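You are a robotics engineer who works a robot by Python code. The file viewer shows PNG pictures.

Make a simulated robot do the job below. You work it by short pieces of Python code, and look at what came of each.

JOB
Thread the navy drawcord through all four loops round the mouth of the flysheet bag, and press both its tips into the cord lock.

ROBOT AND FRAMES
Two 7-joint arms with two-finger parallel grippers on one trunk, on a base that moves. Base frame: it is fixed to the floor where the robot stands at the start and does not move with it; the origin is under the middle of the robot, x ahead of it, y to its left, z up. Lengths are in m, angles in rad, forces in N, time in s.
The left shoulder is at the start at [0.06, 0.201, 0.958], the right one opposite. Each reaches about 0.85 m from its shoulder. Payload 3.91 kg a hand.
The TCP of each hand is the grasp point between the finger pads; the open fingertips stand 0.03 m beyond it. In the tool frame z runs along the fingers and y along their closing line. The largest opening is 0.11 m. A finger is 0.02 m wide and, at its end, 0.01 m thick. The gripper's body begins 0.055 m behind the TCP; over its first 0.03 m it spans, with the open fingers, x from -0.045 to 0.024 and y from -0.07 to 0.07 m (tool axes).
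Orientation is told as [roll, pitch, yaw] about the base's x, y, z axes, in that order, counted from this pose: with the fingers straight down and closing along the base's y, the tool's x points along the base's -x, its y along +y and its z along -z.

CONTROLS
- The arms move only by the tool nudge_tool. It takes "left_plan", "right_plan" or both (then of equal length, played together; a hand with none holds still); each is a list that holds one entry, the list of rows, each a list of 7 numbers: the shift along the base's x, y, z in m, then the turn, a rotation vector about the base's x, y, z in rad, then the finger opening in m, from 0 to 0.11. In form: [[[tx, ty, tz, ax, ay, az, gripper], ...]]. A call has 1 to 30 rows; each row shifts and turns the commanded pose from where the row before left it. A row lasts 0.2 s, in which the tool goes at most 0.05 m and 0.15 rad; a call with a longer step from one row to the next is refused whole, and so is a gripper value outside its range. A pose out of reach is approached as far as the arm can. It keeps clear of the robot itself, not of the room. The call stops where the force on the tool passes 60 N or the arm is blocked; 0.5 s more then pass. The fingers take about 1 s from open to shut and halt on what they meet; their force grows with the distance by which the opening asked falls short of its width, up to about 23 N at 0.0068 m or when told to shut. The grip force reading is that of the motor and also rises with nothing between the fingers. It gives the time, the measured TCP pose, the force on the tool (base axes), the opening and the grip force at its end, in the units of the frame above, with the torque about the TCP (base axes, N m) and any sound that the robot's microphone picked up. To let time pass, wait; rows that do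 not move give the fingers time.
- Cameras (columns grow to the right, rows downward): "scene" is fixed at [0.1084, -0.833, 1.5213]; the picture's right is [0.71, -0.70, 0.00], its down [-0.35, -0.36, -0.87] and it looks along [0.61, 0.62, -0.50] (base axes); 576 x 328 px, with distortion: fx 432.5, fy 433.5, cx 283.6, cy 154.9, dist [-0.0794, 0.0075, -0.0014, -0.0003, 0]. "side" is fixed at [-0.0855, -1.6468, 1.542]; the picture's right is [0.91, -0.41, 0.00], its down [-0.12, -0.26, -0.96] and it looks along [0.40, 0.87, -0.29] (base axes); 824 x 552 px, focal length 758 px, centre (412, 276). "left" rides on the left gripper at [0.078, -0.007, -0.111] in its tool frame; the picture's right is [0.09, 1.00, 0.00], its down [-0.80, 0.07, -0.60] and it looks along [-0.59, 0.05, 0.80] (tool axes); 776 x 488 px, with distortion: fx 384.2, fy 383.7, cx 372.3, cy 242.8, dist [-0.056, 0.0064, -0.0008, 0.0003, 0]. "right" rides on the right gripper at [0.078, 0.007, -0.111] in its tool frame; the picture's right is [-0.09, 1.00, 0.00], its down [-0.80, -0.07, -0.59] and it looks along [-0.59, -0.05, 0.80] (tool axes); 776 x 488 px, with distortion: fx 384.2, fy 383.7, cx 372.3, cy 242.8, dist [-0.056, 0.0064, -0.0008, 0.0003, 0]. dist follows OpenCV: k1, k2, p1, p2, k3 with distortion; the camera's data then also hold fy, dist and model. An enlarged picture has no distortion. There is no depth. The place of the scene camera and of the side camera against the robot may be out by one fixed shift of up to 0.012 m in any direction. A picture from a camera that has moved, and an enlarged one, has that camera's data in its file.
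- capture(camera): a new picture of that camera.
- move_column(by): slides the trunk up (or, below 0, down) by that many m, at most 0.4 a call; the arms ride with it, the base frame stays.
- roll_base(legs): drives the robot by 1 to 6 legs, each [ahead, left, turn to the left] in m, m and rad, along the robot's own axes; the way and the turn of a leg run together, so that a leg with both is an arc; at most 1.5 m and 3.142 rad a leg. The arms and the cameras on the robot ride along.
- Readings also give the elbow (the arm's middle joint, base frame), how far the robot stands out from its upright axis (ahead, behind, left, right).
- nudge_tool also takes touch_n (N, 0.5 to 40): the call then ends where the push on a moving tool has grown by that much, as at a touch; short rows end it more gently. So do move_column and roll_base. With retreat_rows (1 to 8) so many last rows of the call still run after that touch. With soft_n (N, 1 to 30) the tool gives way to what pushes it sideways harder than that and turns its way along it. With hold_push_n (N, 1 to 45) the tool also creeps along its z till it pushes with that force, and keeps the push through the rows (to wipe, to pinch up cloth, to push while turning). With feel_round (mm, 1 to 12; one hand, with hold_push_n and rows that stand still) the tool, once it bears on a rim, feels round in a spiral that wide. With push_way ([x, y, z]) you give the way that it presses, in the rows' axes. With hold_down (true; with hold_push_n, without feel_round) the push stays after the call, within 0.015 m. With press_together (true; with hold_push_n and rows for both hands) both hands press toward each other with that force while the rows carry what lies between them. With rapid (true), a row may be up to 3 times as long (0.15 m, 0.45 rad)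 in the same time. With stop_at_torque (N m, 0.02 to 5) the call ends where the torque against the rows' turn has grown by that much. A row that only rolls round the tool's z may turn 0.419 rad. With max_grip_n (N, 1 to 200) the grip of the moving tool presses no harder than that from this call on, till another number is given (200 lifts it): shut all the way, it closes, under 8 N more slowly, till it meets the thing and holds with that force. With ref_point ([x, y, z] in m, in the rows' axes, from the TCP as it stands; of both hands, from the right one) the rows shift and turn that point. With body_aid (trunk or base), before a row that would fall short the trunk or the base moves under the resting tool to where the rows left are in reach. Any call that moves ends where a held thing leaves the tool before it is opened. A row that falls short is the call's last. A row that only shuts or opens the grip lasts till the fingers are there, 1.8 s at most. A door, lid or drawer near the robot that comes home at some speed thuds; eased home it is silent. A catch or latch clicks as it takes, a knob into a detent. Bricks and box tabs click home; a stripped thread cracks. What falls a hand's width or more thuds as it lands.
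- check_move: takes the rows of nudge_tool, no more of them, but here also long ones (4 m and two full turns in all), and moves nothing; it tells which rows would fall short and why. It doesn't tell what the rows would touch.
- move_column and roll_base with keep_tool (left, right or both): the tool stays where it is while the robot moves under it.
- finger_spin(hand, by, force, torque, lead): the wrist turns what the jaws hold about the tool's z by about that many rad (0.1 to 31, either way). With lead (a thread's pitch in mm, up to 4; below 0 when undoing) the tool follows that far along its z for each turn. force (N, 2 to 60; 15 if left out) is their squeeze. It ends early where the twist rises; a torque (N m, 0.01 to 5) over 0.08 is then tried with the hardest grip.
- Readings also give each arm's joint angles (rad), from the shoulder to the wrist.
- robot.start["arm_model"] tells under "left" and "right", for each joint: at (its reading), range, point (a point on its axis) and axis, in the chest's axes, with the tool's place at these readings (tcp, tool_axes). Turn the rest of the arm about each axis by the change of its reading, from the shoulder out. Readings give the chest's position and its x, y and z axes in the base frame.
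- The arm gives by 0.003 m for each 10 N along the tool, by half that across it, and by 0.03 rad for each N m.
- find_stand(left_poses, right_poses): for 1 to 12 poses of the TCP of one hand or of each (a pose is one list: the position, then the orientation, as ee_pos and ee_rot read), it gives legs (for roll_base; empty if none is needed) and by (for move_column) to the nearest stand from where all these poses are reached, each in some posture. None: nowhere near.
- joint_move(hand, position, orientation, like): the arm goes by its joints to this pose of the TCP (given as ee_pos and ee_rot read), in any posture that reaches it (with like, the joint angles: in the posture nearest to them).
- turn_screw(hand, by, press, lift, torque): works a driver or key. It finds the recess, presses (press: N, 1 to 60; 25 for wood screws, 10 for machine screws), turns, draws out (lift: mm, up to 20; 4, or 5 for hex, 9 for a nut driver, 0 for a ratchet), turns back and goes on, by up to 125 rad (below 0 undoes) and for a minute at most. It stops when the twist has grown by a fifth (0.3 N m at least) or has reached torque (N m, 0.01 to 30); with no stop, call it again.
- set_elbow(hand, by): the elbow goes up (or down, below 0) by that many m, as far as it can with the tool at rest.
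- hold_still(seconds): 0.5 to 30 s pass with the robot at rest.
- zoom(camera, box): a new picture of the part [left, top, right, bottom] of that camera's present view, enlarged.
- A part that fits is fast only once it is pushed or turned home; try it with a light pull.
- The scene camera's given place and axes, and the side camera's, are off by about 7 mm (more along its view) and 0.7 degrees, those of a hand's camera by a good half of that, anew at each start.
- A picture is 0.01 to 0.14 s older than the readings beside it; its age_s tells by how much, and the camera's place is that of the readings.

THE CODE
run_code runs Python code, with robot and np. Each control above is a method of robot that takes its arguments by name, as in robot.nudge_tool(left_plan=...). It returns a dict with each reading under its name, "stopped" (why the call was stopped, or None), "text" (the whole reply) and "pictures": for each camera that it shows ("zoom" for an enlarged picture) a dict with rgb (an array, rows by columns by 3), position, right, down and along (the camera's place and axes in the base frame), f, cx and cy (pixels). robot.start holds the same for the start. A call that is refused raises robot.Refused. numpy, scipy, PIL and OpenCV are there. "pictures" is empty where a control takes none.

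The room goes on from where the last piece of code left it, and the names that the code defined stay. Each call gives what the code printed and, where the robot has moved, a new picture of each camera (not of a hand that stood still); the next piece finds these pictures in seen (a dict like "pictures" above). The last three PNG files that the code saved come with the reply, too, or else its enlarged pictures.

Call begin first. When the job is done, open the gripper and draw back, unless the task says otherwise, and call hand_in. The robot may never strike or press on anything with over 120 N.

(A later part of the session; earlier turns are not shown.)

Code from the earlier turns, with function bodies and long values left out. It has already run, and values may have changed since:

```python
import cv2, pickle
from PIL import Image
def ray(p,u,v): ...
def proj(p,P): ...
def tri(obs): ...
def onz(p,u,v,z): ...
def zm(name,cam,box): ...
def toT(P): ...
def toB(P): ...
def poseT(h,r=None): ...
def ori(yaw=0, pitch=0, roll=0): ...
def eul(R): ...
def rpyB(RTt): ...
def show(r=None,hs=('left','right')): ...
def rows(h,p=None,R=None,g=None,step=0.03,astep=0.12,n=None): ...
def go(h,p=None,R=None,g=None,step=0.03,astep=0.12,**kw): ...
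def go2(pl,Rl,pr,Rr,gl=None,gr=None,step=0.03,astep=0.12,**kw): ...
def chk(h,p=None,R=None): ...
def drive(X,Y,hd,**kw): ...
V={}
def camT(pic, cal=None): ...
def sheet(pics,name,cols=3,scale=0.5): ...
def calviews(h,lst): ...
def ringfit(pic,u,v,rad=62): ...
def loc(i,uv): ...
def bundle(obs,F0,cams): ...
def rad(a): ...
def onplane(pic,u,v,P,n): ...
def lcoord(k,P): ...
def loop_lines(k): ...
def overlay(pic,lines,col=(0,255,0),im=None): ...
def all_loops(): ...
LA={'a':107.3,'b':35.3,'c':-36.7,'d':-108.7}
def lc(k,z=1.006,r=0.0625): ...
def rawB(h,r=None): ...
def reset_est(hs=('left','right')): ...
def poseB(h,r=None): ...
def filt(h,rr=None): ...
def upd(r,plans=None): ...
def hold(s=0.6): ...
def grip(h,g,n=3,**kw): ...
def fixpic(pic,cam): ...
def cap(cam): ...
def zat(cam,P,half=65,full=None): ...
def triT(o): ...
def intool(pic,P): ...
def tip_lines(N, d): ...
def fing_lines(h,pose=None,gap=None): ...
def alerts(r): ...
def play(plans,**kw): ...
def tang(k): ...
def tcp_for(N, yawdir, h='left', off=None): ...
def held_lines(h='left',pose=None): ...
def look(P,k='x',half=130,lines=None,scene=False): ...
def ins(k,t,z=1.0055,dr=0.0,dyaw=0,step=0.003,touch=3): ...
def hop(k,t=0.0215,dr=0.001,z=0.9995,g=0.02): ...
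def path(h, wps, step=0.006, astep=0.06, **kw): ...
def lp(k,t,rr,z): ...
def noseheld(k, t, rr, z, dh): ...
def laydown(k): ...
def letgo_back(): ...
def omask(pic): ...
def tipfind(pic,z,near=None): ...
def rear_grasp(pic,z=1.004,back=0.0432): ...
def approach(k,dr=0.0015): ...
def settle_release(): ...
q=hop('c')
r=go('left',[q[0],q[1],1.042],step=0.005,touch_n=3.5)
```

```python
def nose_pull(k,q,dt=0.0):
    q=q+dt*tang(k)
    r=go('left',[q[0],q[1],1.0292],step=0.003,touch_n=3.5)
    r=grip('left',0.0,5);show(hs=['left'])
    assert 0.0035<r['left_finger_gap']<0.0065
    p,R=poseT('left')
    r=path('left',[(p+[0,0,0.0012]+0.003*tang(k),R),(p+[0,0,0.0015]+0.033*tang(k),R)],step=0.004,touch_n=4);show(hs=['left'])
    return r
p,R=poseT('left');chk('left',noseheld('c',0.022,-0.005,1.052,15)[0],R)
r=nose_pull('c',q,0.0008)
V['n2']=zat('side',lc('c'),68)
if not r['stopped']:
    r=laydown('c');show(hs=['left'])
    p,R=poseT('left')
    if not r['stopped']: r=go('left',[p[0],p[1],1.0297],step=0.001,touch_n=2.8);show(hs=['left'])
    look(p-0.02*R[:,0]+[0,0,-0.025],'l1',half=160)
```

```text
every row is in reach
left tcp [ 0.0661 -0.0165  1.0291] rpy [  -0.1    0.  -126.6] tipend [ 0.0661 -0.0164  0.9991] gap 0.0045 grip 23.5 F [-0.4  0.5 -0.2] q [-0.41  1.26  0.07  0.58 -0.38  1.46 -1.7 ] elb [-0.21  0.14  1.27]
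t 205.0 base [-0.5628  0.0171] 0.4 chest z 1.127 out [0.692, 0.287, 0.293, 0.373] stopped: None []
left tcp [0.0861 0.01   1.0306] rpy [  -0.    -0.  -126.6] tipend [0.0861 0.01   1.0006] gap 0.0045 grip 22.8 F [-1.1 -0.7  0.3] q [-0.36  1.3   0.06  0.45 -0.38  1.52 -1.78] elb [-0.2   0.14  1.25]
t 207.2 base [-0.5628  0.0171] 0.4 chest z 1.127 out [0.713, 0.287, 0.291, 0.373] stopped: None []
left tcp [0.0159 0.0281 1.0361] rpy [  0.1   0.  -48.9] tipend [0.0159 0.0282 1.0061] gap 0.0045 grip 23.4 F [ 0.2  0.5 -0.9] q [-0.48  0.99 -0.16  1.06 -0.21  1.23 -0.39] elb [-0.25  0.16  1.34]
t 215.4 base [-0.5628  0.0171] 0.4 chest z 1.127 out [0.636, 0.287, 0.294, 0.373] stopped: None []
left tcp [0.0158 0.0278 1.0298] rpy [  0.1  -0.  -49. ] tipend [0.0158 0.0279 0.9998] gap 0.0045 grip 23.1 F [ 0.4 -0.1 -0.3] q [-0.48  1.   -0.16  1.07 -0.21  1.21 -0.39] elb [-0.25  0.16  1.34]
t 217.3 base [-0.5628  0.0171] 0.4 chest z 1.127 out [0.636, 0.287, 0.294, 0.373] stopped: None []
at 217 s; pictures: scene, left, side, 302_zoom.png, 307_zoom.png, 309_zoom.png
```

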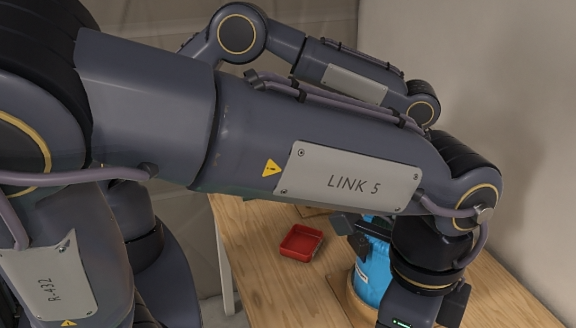

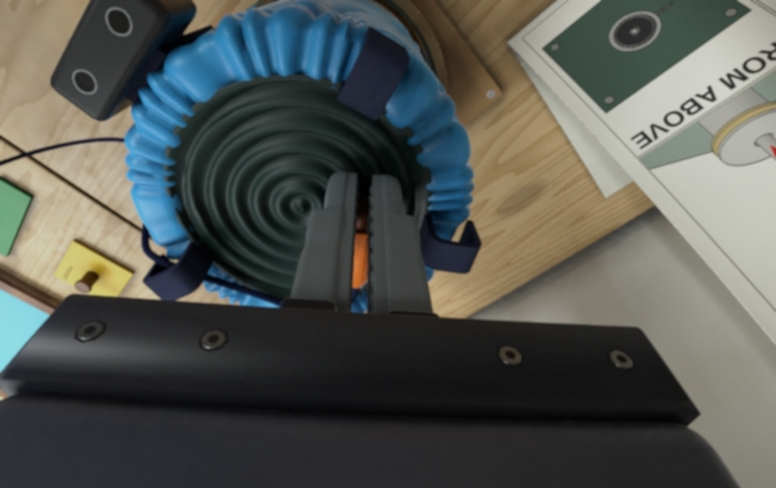

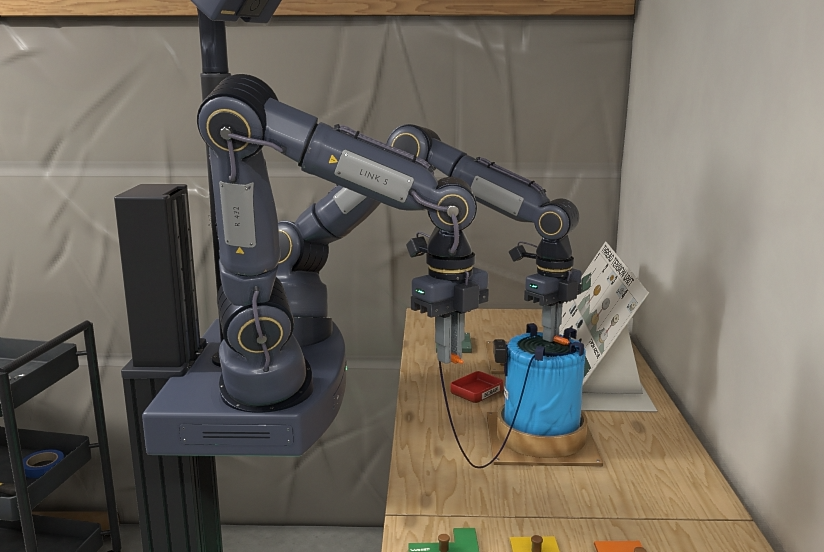

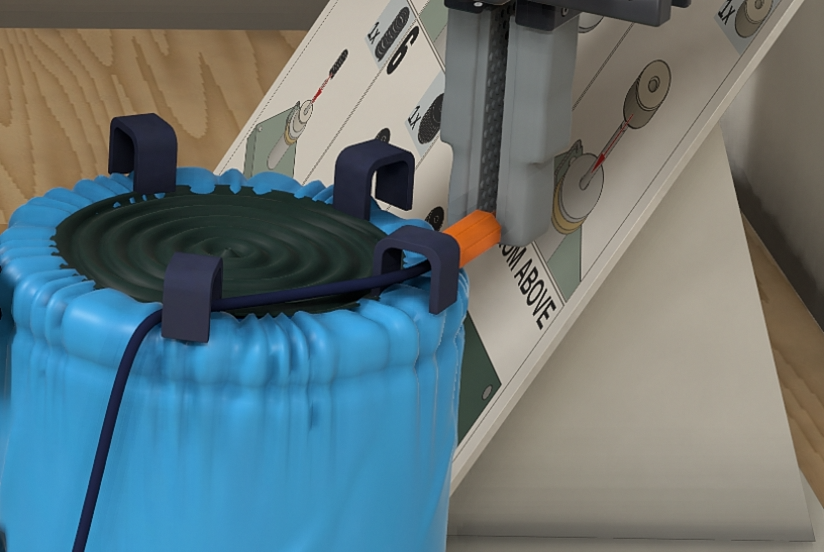

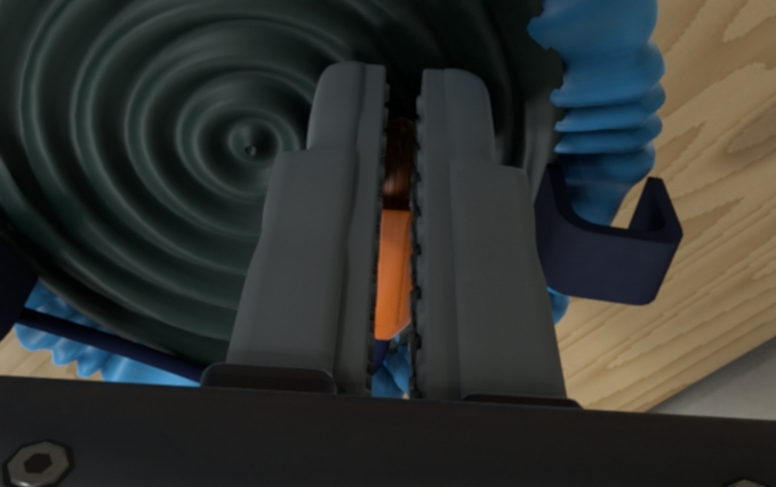

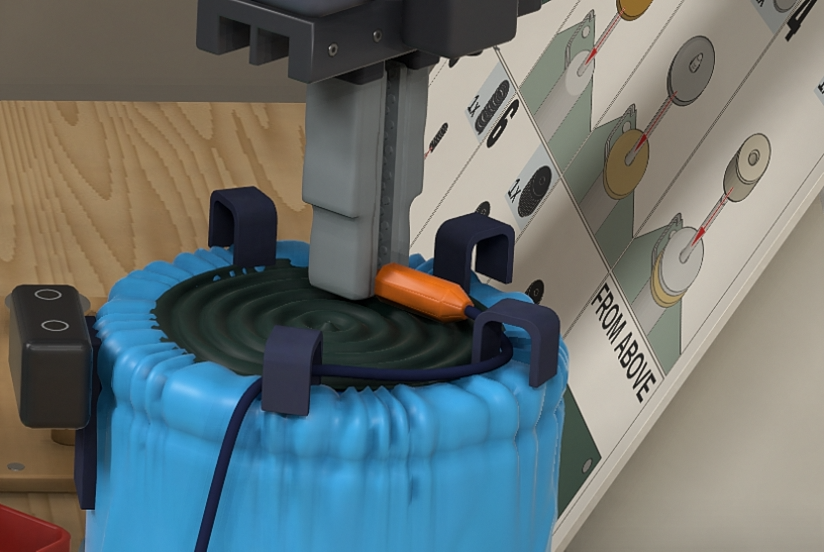

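```python
letgo_back()
print(tipfind(V['l2'],1.004))
```

```text
left tcp [0.0389 0.0012 1.052 ] rpy [  0.1  -0.  -48.9] tipend [0.0389 0.0013 1.022 ] gap 0.0211 grip 0.0 F [-0.5  0.4  0.6] q [-0.49  1.1  -0.14  0.82 -0.2   1.37 -0.39] elb [-0.24  0.14  1.32]
t 221.4 base [-0.5628  0.0171] 0.4 chest z 1.1271 out [0.66, 0.287, 0.295, 0.373] stopped: None []
(array([0.0143, 0.0295, 1.004 ]), array([-0.6533,  0.7571,  0.    ]), np.float64(0.048465800440215825))
at 221 s; pictures: scene, left, side, 316_zoom.png, 318_zoom.png
```

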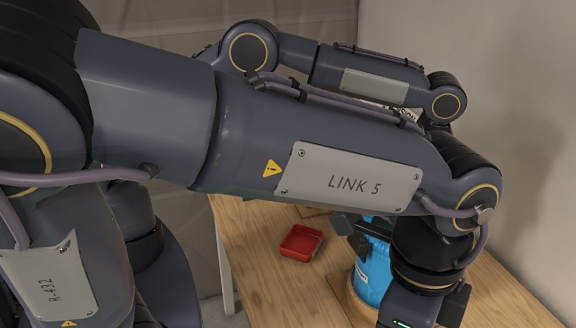

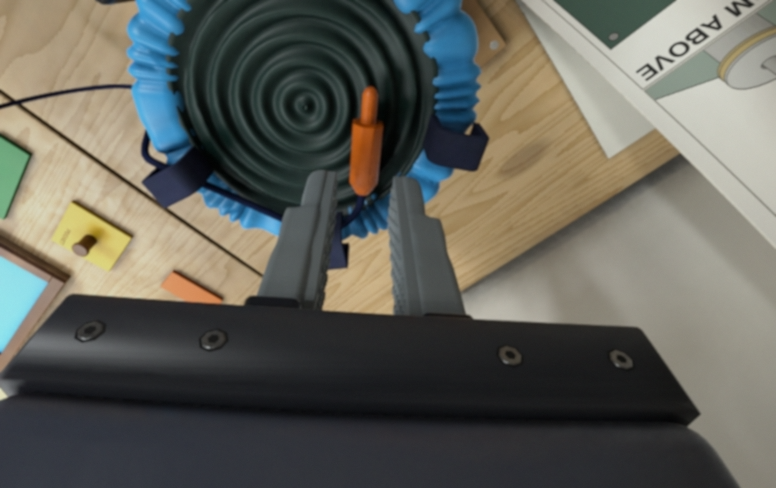

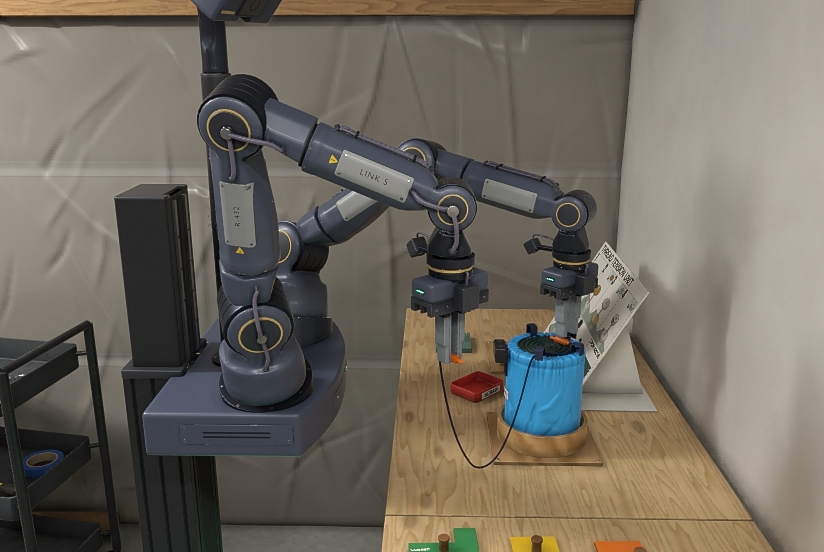

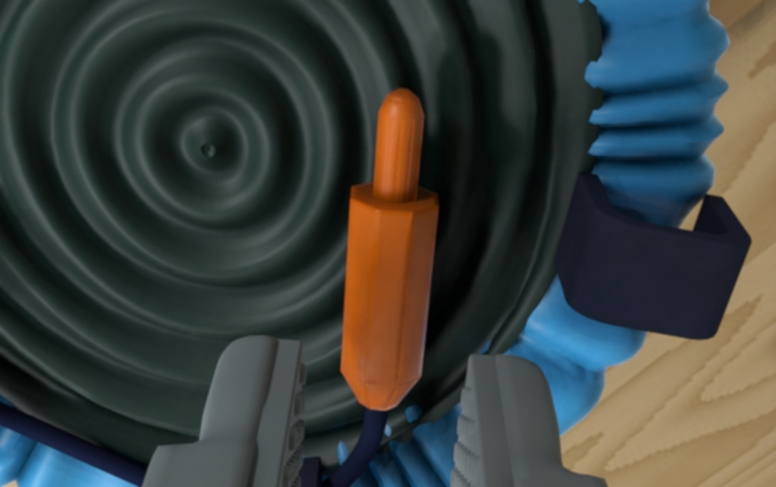

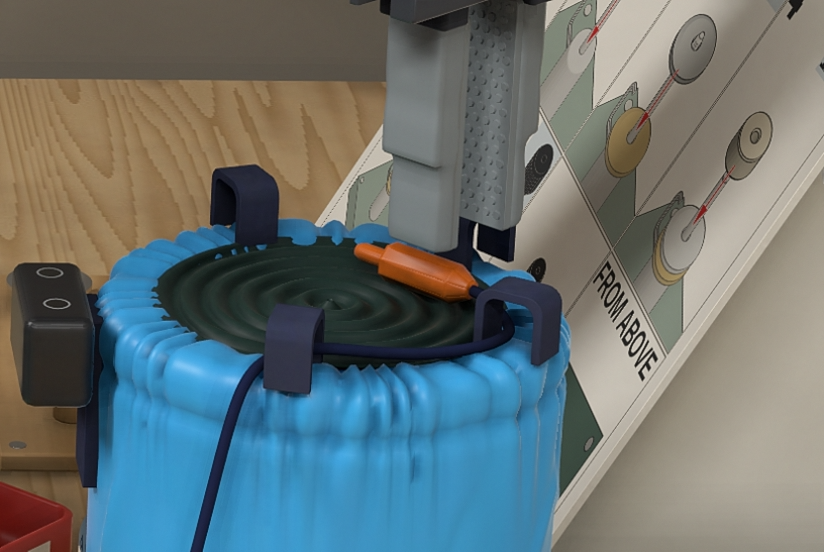

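```python
rear_grasp(V['l2'])
Image.open('a.png').save('b.png')
approach('b',0.001)
```

```text
nose [0.0143 0.0295 1.004 ] heading 130.7887848491787 len 0.048465800440215825
left tcp [ 0.0426 -0.0032  1.0293] rpy [  0.    0.1 -49.2] tipend [ 0.0425 -0.0032  0.9993] gap 0.0113 grip 22.8 F [-0.9  0.2  0. ] q [-0.48  1.14 -0.14  0.81 -0.2   1.34 -0.39] elb [-0.23  0.13  1.31]
t 225.2 base [-0.5628  0.0171] 0.4 chest z 1.127 out [0.664, 0.287, 0.294, 0.373] stopped: None []
in tool [ 0.0424 -0.0009  0.0255] [ 0.9997 -0.026   0.0017] 0.04252244982694654
left tcp [ 0.0853 -0.0039  1.0341] rpy [  0.    0.1 -54.8] tipend [ 0.0852 -0.0039  1.0041] gap 0.0113 grip 23.0 F [ 0.5  0.2 -1. ] q [-0.42  1.33 -0.11  0.4  -0.22  1.55 -0.55] elb [-0.2   0.12  1.25]
t 230.9 base [-0.5628  0.0171] 0.4 chest z 1.127 out [0.709, 0.287, 0.293, 0.373] stopped: None []
at 231 s; pictures: scene, left, side, b.png, a.png
```

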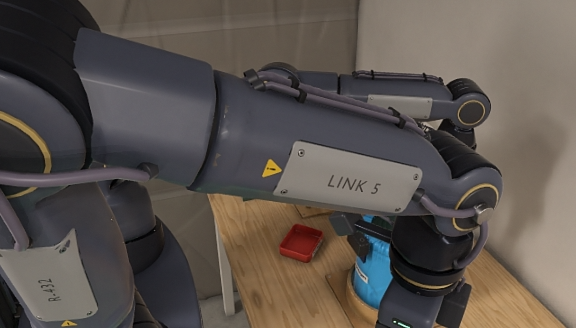

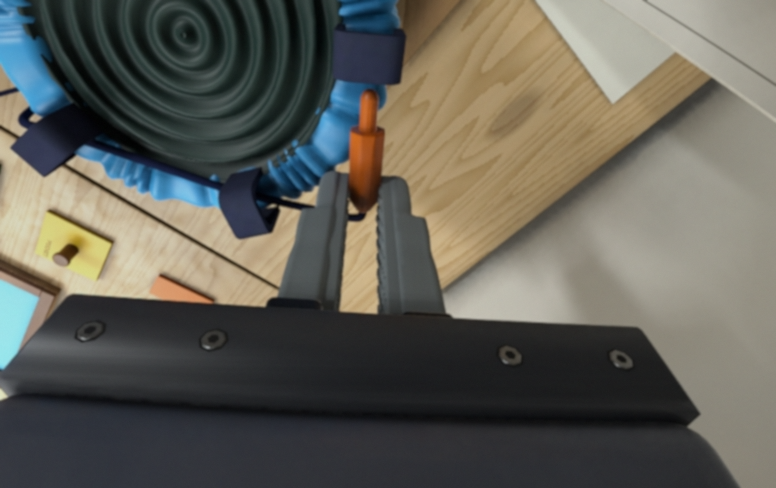

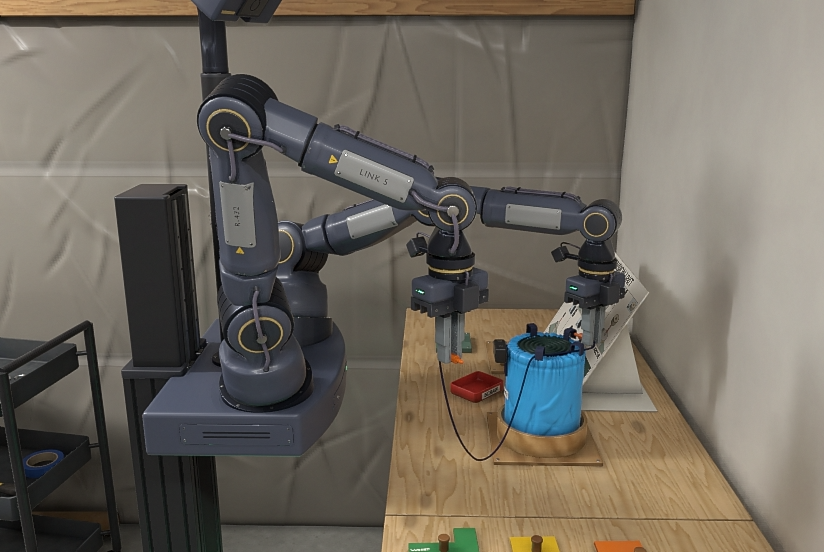

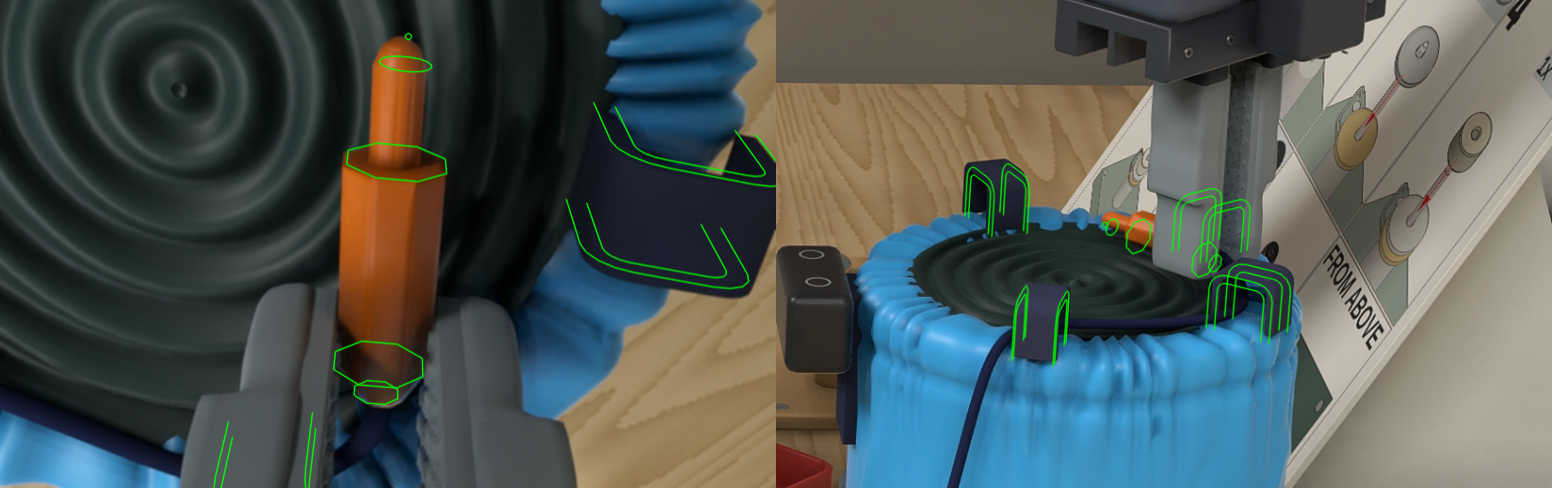

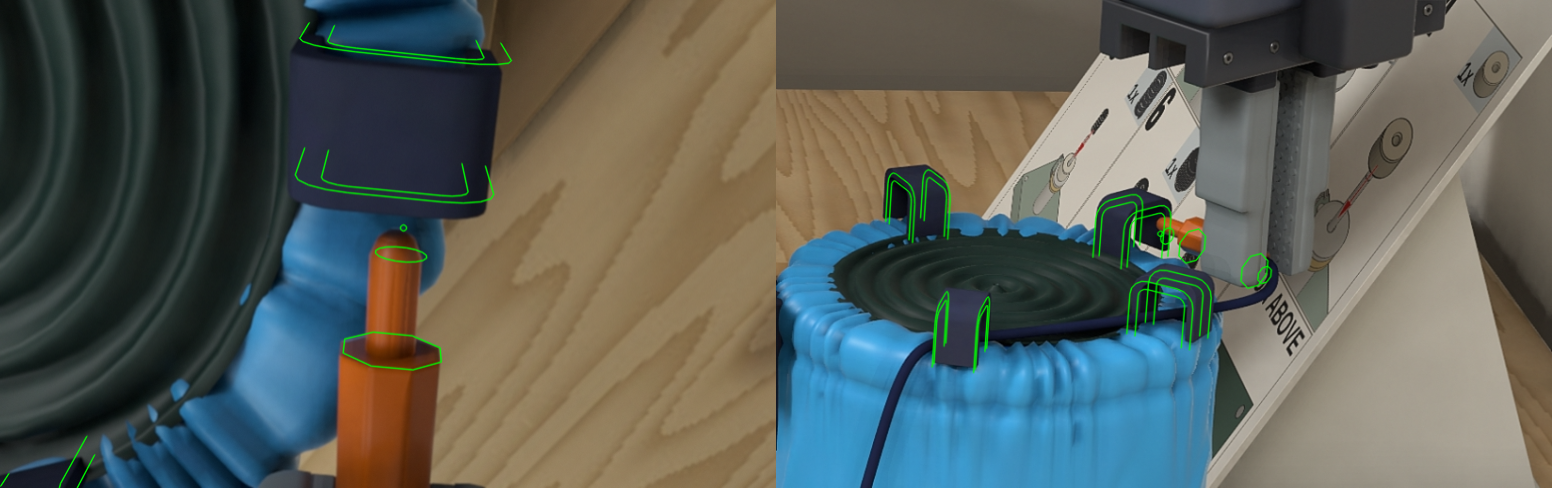

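```python
r=ins('b',-0.011,1.0055,0.0,touch=3.5);show(hs=['left'])
b=zat('side',lc('b')-0.02*tang('b'),68)
lines=held_lines()+loop_lines('b')+fing_lines('left')
u,v=proj(camT(b),lc('b')-0.025*tang('b')).astype(int)
im=np.vstack([cv2.resize(x[v-70:v+70,u-130:u+130],None,fx=4,fy=4,interpolation=cv2.INTER_CUBIC) for x in (b['rgb'],overlay(b,lines))])
Image.fromarray(im).save('a.png')
```

```text
left tcp [ 0.0844 -0.004   1.0307] rpy [ -0.    0.  -54.6] tipend [ 0.0844 -0.004   1.0007] gap 0.0113 grip 23.6 F [-0.9 -0.4  0.1] q [-0.42  1.33 -0.11  0.42 -0.22  1.53 -0.54] elb [-0.2   0.12  1.25]
t 234.3 base [-0.5628  0.0171] 0.4 chest z 1.127 out [0.708, 0.287, 0.293, 0.373] stopped: None []
at 234 s; pictures: scene, left, side, a.png
```

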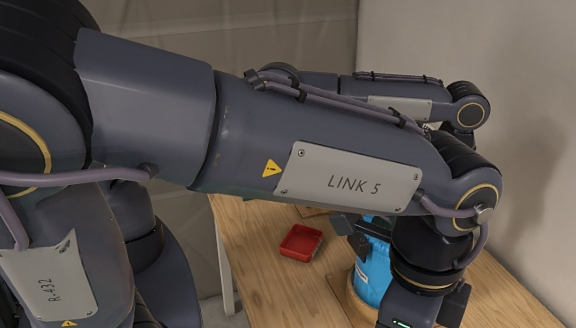

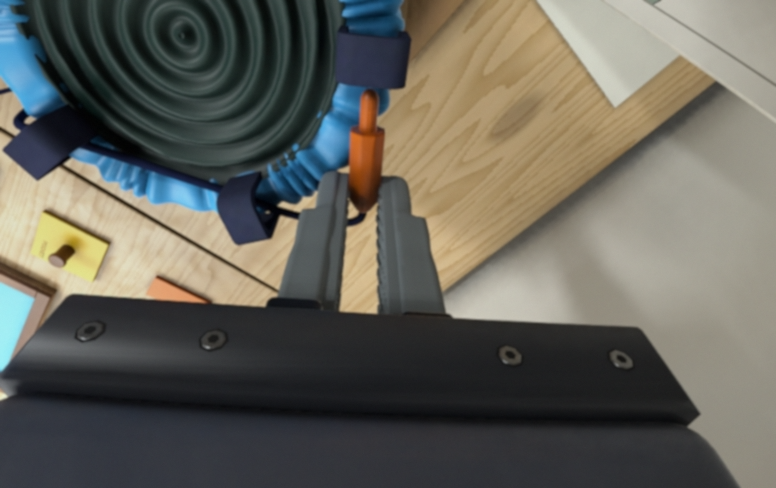

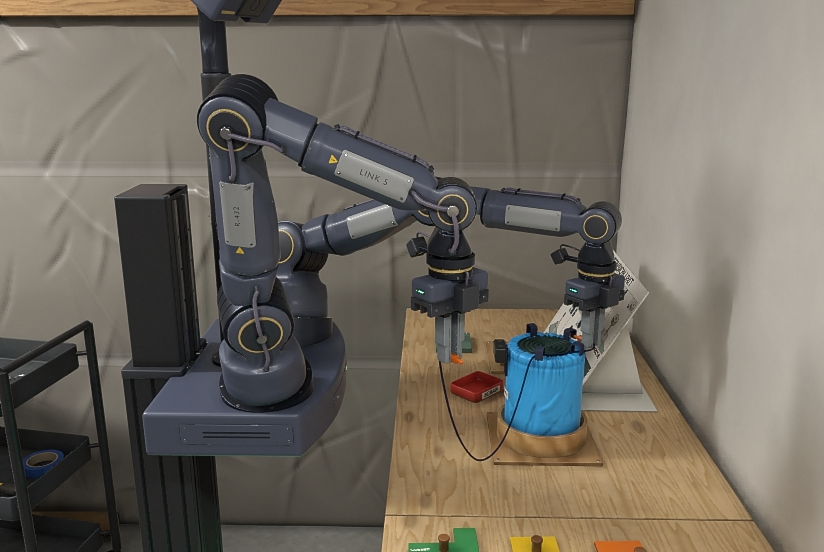

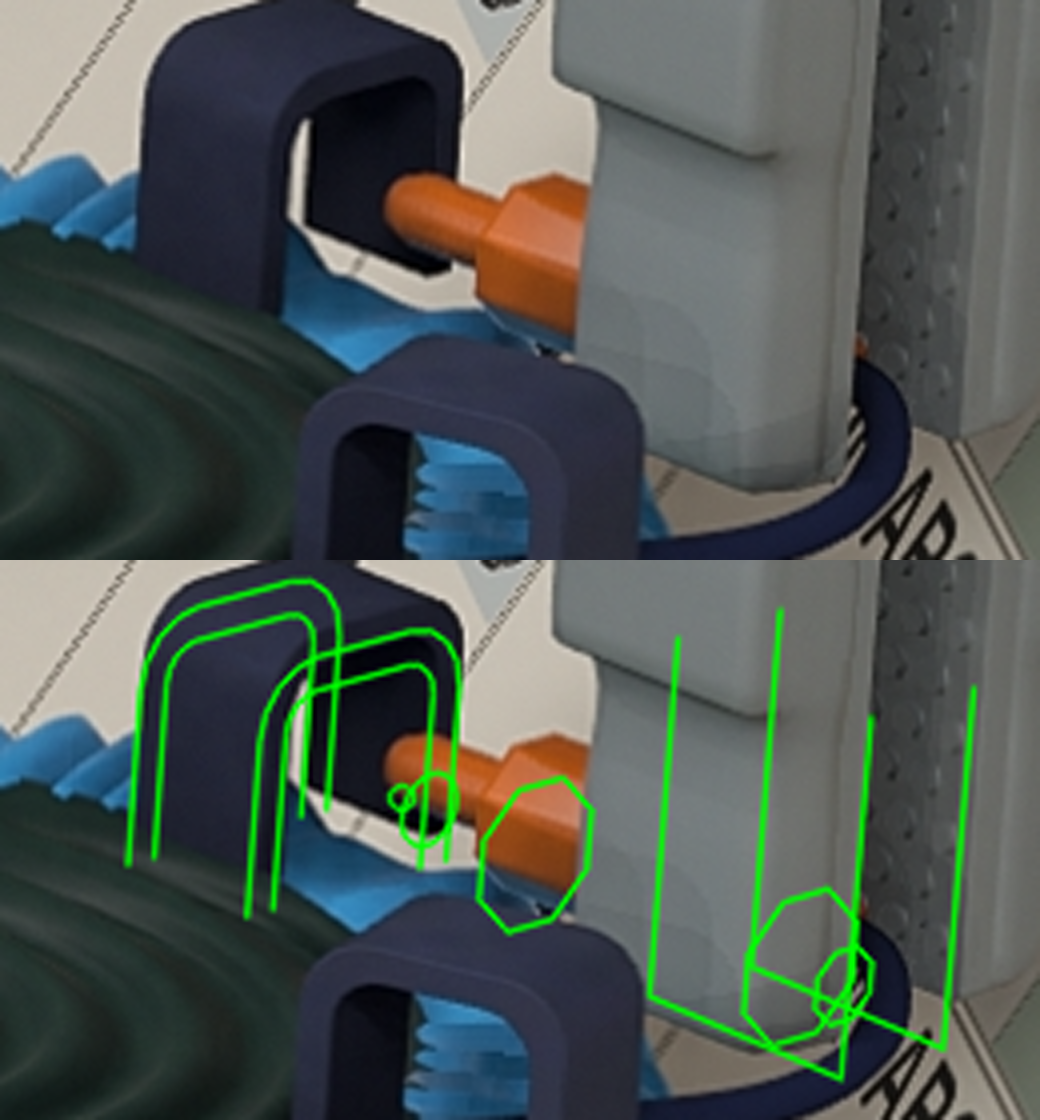

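```python
r=ins('b',-0.003,1.0052,0.0005,touch=3.5)
if not r['stopped']: r=ins('b',0.0235,1.005,0.0005,touch=3.5)
show(hs=['left'])
look(lc('b')-0.004*tang('b'),'i3')
```

```text
left tcp [0.064  0.0244 1.0307] rpy [  0.    0.  -54.6] tipend [0.064  0.0244 1.0007] gap 0.0113 grip 23.2 F [ 0.5 -1.   0.5] q [-0.41  1.16 -0.12  0.72 -0.22  1.38 -0.54] elb [-0.22  0.15  1.29]
t 237.6 base [-0.5628  0.0171] 0.4 chest z 1.127 out [0.687, 0.287, 0.293, 0.373] stopped: None []
at 238 s; pictures: scene, left, side, 341_zoom.png, 343_zoom.png
```

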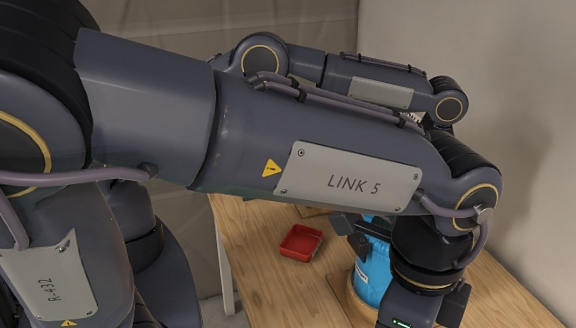

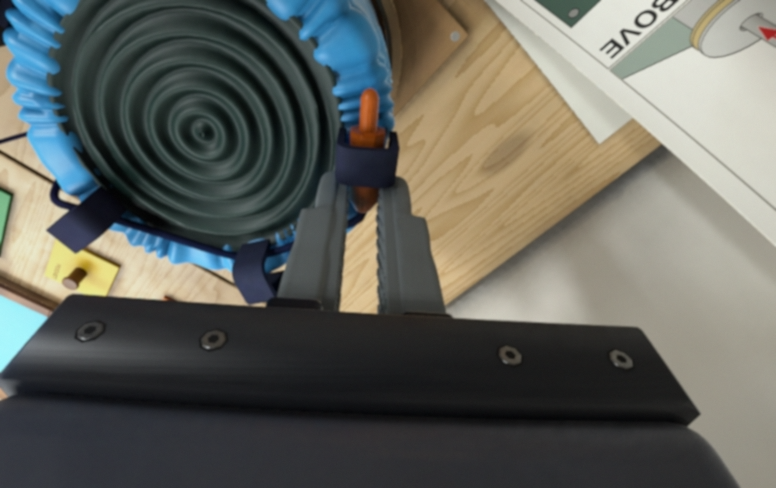

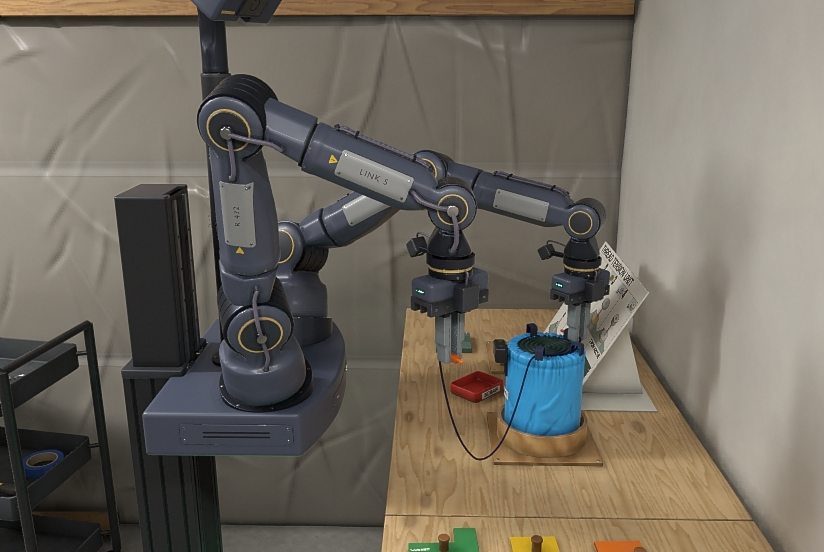

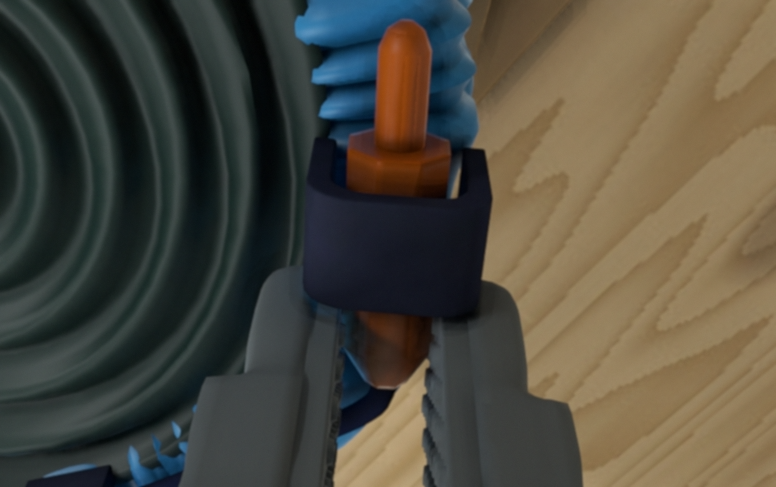

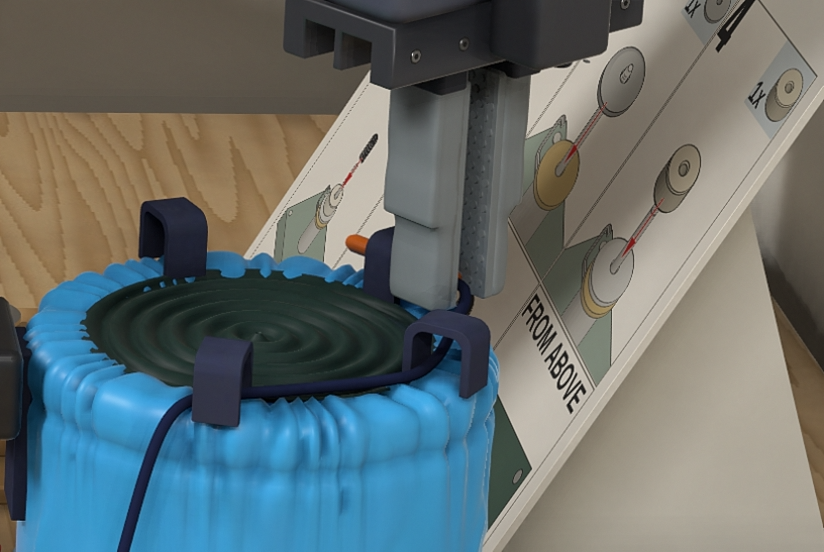

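```python
settle_release()
V['i5']=zat('left',lc('b'),130)
q=hop('b',dr=0.0005)
r=go('left',[q[0],q[1],1.042],step=0.005,touch_n=3.5);show(hs=['left'])
look(lc('b')+0.01*tang('b'),'i6')
```

```text
left tcp [0.0412 0.0574 1.0419] rpy [ -0.   -0.1 -54.7] tipend [0.0412 0.0574 1.0119] gap 0.0198 grip 0.1 F [0.  0.  1.2] q [-0.39  1.02 -0.12  0.95 -0.23  1.3  -0.56] elb [-0.24  0.18  1.33]
t 244.0 base [-0.5628  0.0171] 0.4 chest z 1.1271 out [0.665, 0.287, 0.292, 0.373] stopped: None []
at 244 s; pictures: scene, left, side, 348_zoom.png, 354_zoom.png, 356_zoom.png
```

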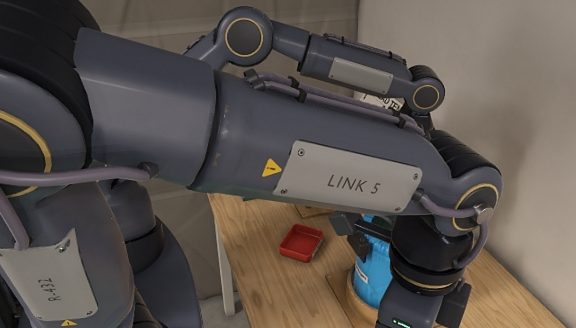

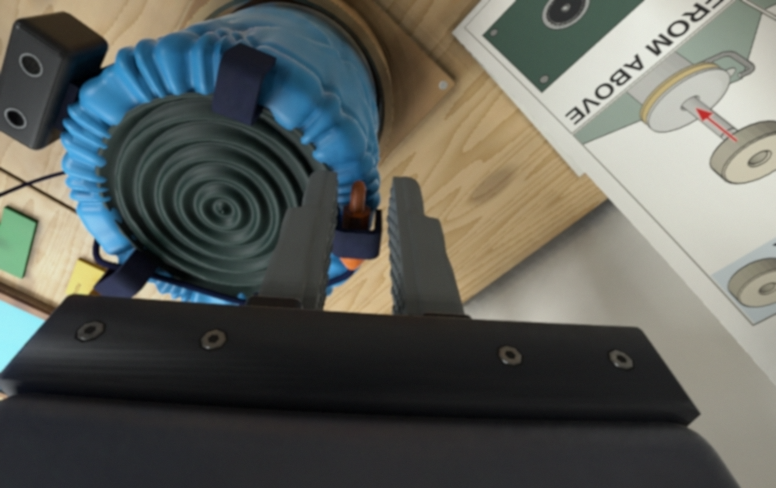

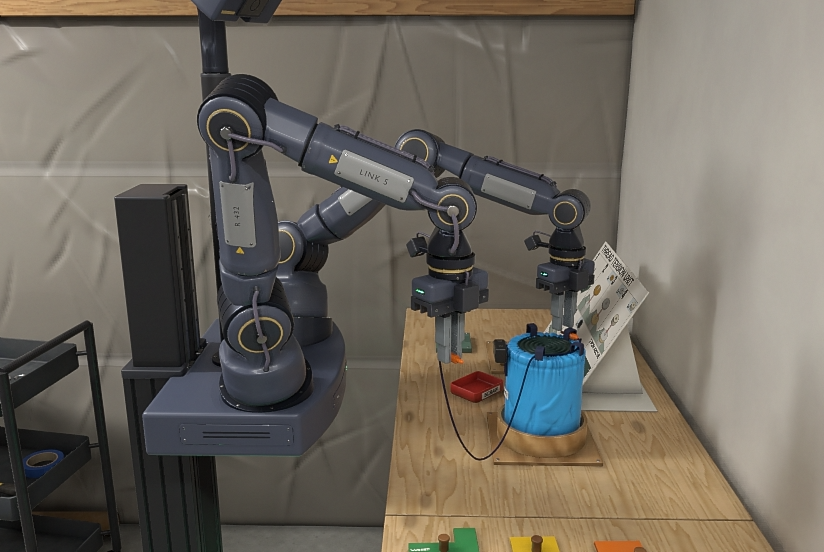

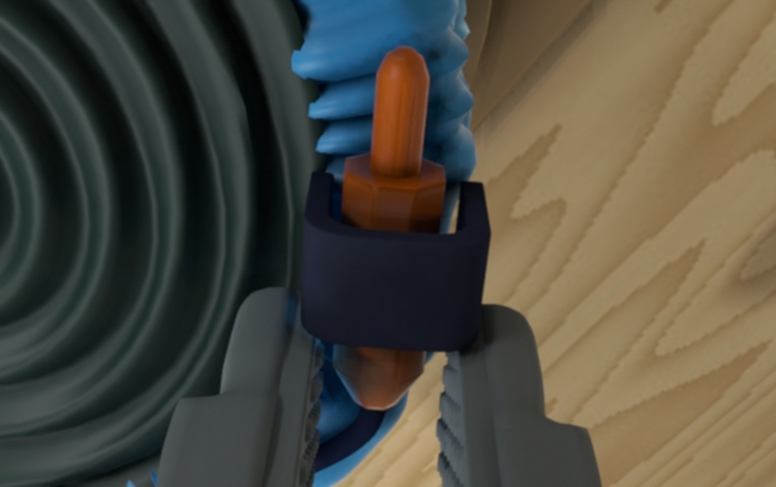

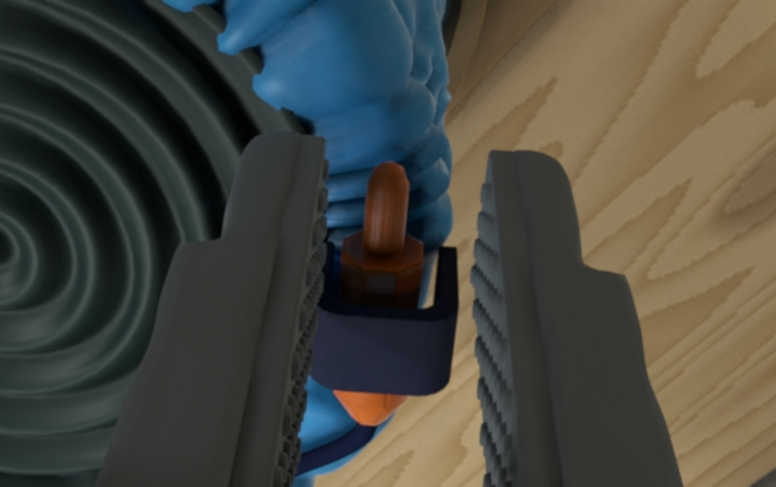

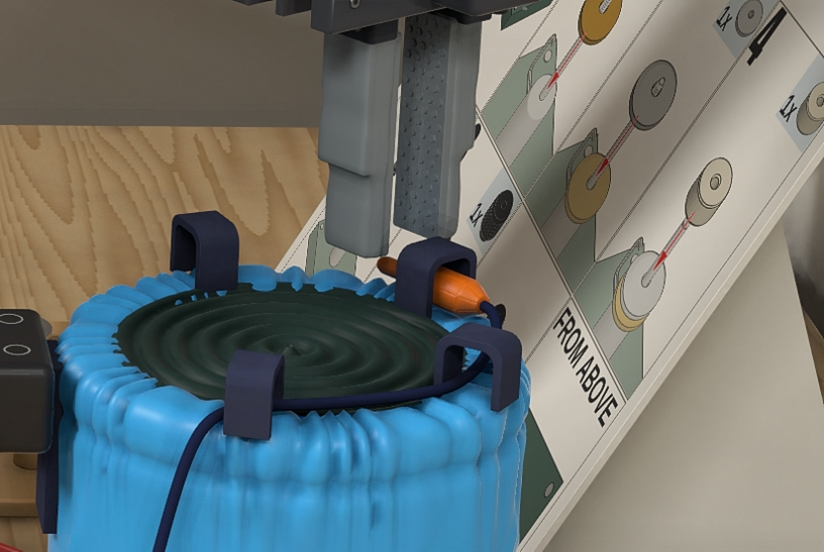

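```python
q2=q-0.002*rad(LA['b'])
r=go('left',[q2[0],q2[1],1.041],touch_n=3.5)
r=nose_pull('b',q2,0.0)
V['n2']=zat('side',lc('b'),68)
if not r['stopped']:
    r=laydown('b');show(hs=['left'])
    p,R=poseT('left')
    if not r['stopped']: r=go('left',[p[0],p[1],1.0297],step=0.001,touch_n=2.8);show(hs=['left'])
    look(p-0.02*R[:,0]+[0,0,-0.025],'l1',half=160)
```

```text
left tcp [0.0392 0.0564 1.0293] rpy [ -0.1  -0.2 -54.7] tipend [0.0392 0.0563 0.9993] gap 0.0048 grip 23.1 F [-0.5  1.1  0.7] q [-0.39  1.03 -0.12  0.97 -0.23  1.26 -0.55] elb [-0.24  0.18  1.33]
t 247.4 base [-0.5628  0.0171] 0.4 chest z 1.127 out [0.662, 0.287, 0.292, 0.373] stopped: None []
left tcp [0.0199 0.0834 1.0307] rpy [ -0.1  -0.2 -54.7] tipend [0.0199 0.0833 1.0007] gap 0.0048 grip 23.1 F [-0.4  0.5  0.5] q [-0.37  0.93 -0.13  1.13 -0.24  1.2  -0.56] elb [-0.25  0.19  1.35]
t 249.7 base [-0.5628  0.0171] 0.4 chest z 1.127 out [0.643, 0.287, 0.292, 0.373] stopped: None []
left tcp [-0.018   0.0239  1.0356] rpy [ 0.1 -0.1 23.2] tipend [-0.0179  0.024   1.0056] gap 0.0048 grip 22.8 F [ 0.6 -0.1 -0.5] q [-0.67  0.96 -0.44  1.21  0.03  1.15  0.77] elb [-0.29  0.13  1.37]
t 258.0 base [-0.5628  0.0171] 0.4 chest z 1.1268 out [0.595, 0.287, 0.297, 0.373] stopped: None []
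left tcp [-0.018   0.0238  1.0298] rpy [ 0.1 -0.1 23.3] tipend [-0.0179  0.0239  0.9998] gap 0.0048 grip 23.1 F [ 0.3  0.5 -0.2] q [-0.66  0.96 -0.44  1.22  0.03  1.14  0.77] elb [-0.29  0.13  1.37]
t 259.4 base [-0.5628  0.0171] 0.4 chest z 1.1268 out [0.595, 0.287, 0.297, 0.373] stopped: None []
at 259 s; pictures: scene, left, side, 363_zoom.png, 368_zoom.png, 370_zoom.png
```

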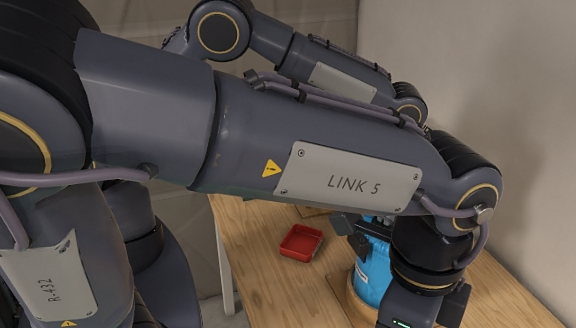

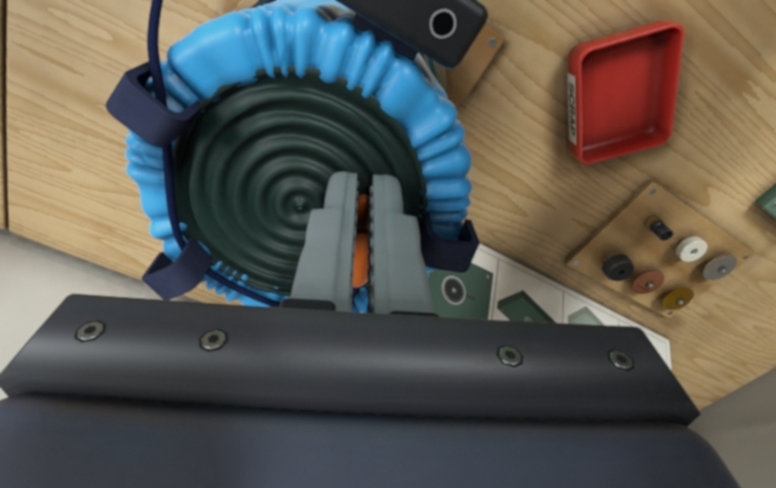

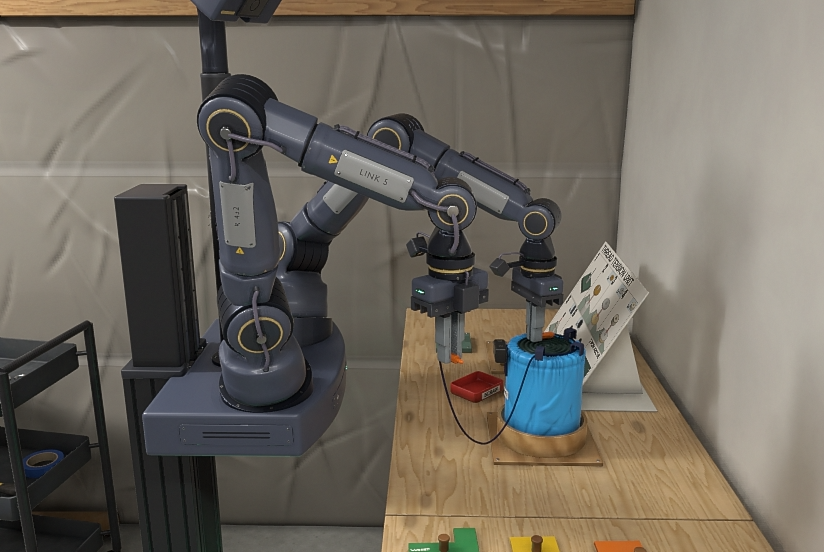

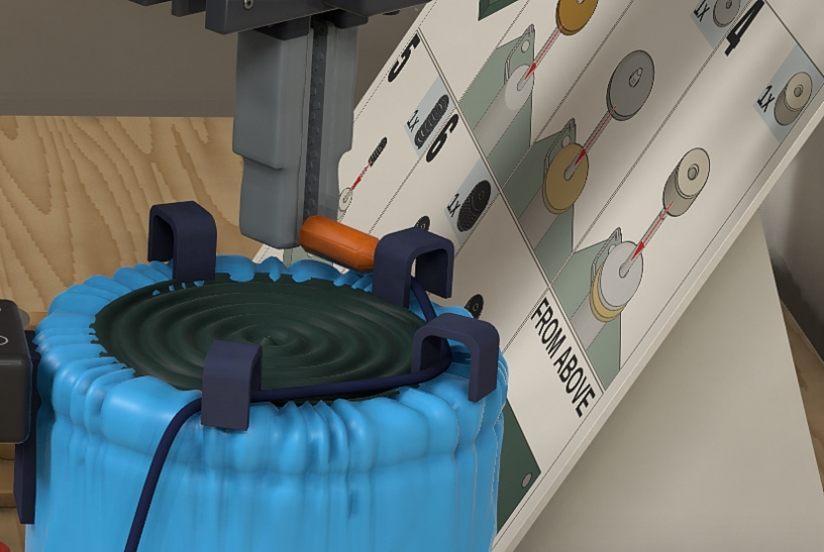

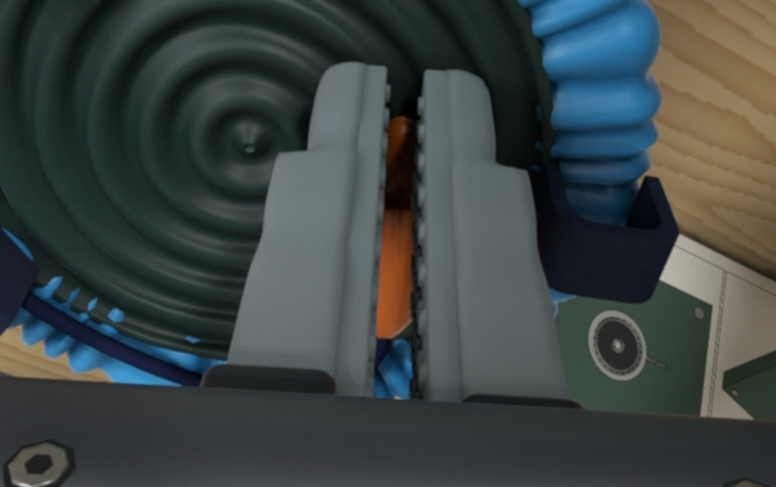

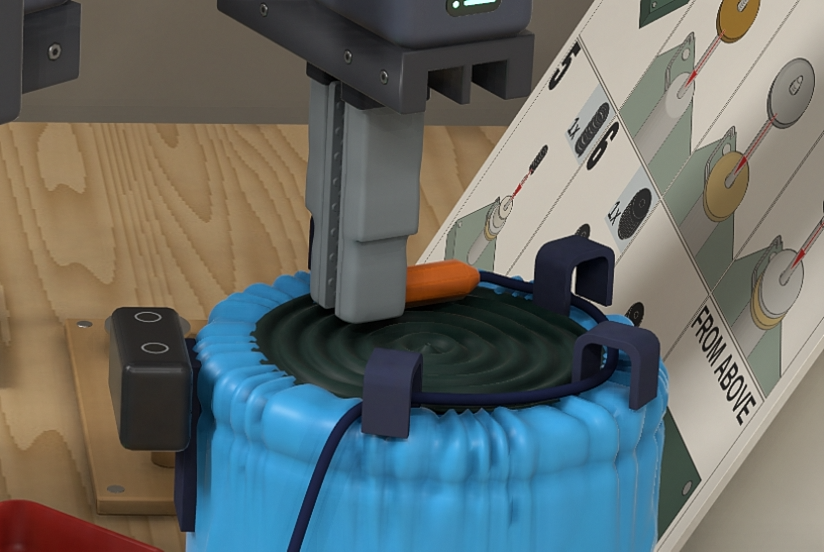

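```python
letgo_back()
rear_grasp(V['l2'])
Image.open('a.png').save('b.png')
approach('a',0.0)
```

```text
left tcp [0.0143 0.0373 1.052 ] rpy [ 0.2 -0.1 23.3] tipend [0.0143 0.0374 1.022 ] gap 0.0207 grip 0.1 F [-0.3 -0.4 -0.4] q [-0.6   1.   -0.43  1.05  0.03  1.26  0.73] elb [-0.27  0.13  1.35]
t 263.6 base [-0.5628  0.0171] 0.4 chest z 1.1268 out [0.625, 0.287, 0.297, 0.373] stopped: None []
nose [-0.0194  0.0224  1.004 ] heading -156.96019835906043 len 0.04837309597620934
left tcp [0.0207 0.0395 1.0294] rpy [ 0.  -0.  23.1] tipend [0.0207 0.0395 0.9994] gap 0.0111 grip 23.3 F [-0.5 -0.7  0.1] q [-0.57  1.03 -0.42  1.05  0.03  1.22  0.71] elb [-0.26  0.13  1.34]
t 267.4 base [-0.5628  0.0171] 0.4 chest z 1.1268 out [0.632, 0.287, 0.296, 0.373] stopped: None []
in tool [ 0.0442 -0.0007  0.0254] [ 0.9994 -0.0341  0.0001] 0.0469428246033762
left tcp [0.035  0.0796 1.0328] rpy [-0.  -0.1 17.4] tipend [0.035  0.0796 1.0029] gap 0.0111 grip 23.0 F [0.3 0.4 0.2] q [-0.5   1.   -0.4   1.05  0.    1.22  0.56] elb [-0.25  0.15  1.35]
t 272.9 base [-0.5628  0.0171] 0.4 chest z 1.1268 out [0.645, 0.287, 0.295, 0.373] stopped: None []
at 273 s; pictures: scene, left, side, b.png, a.png
```

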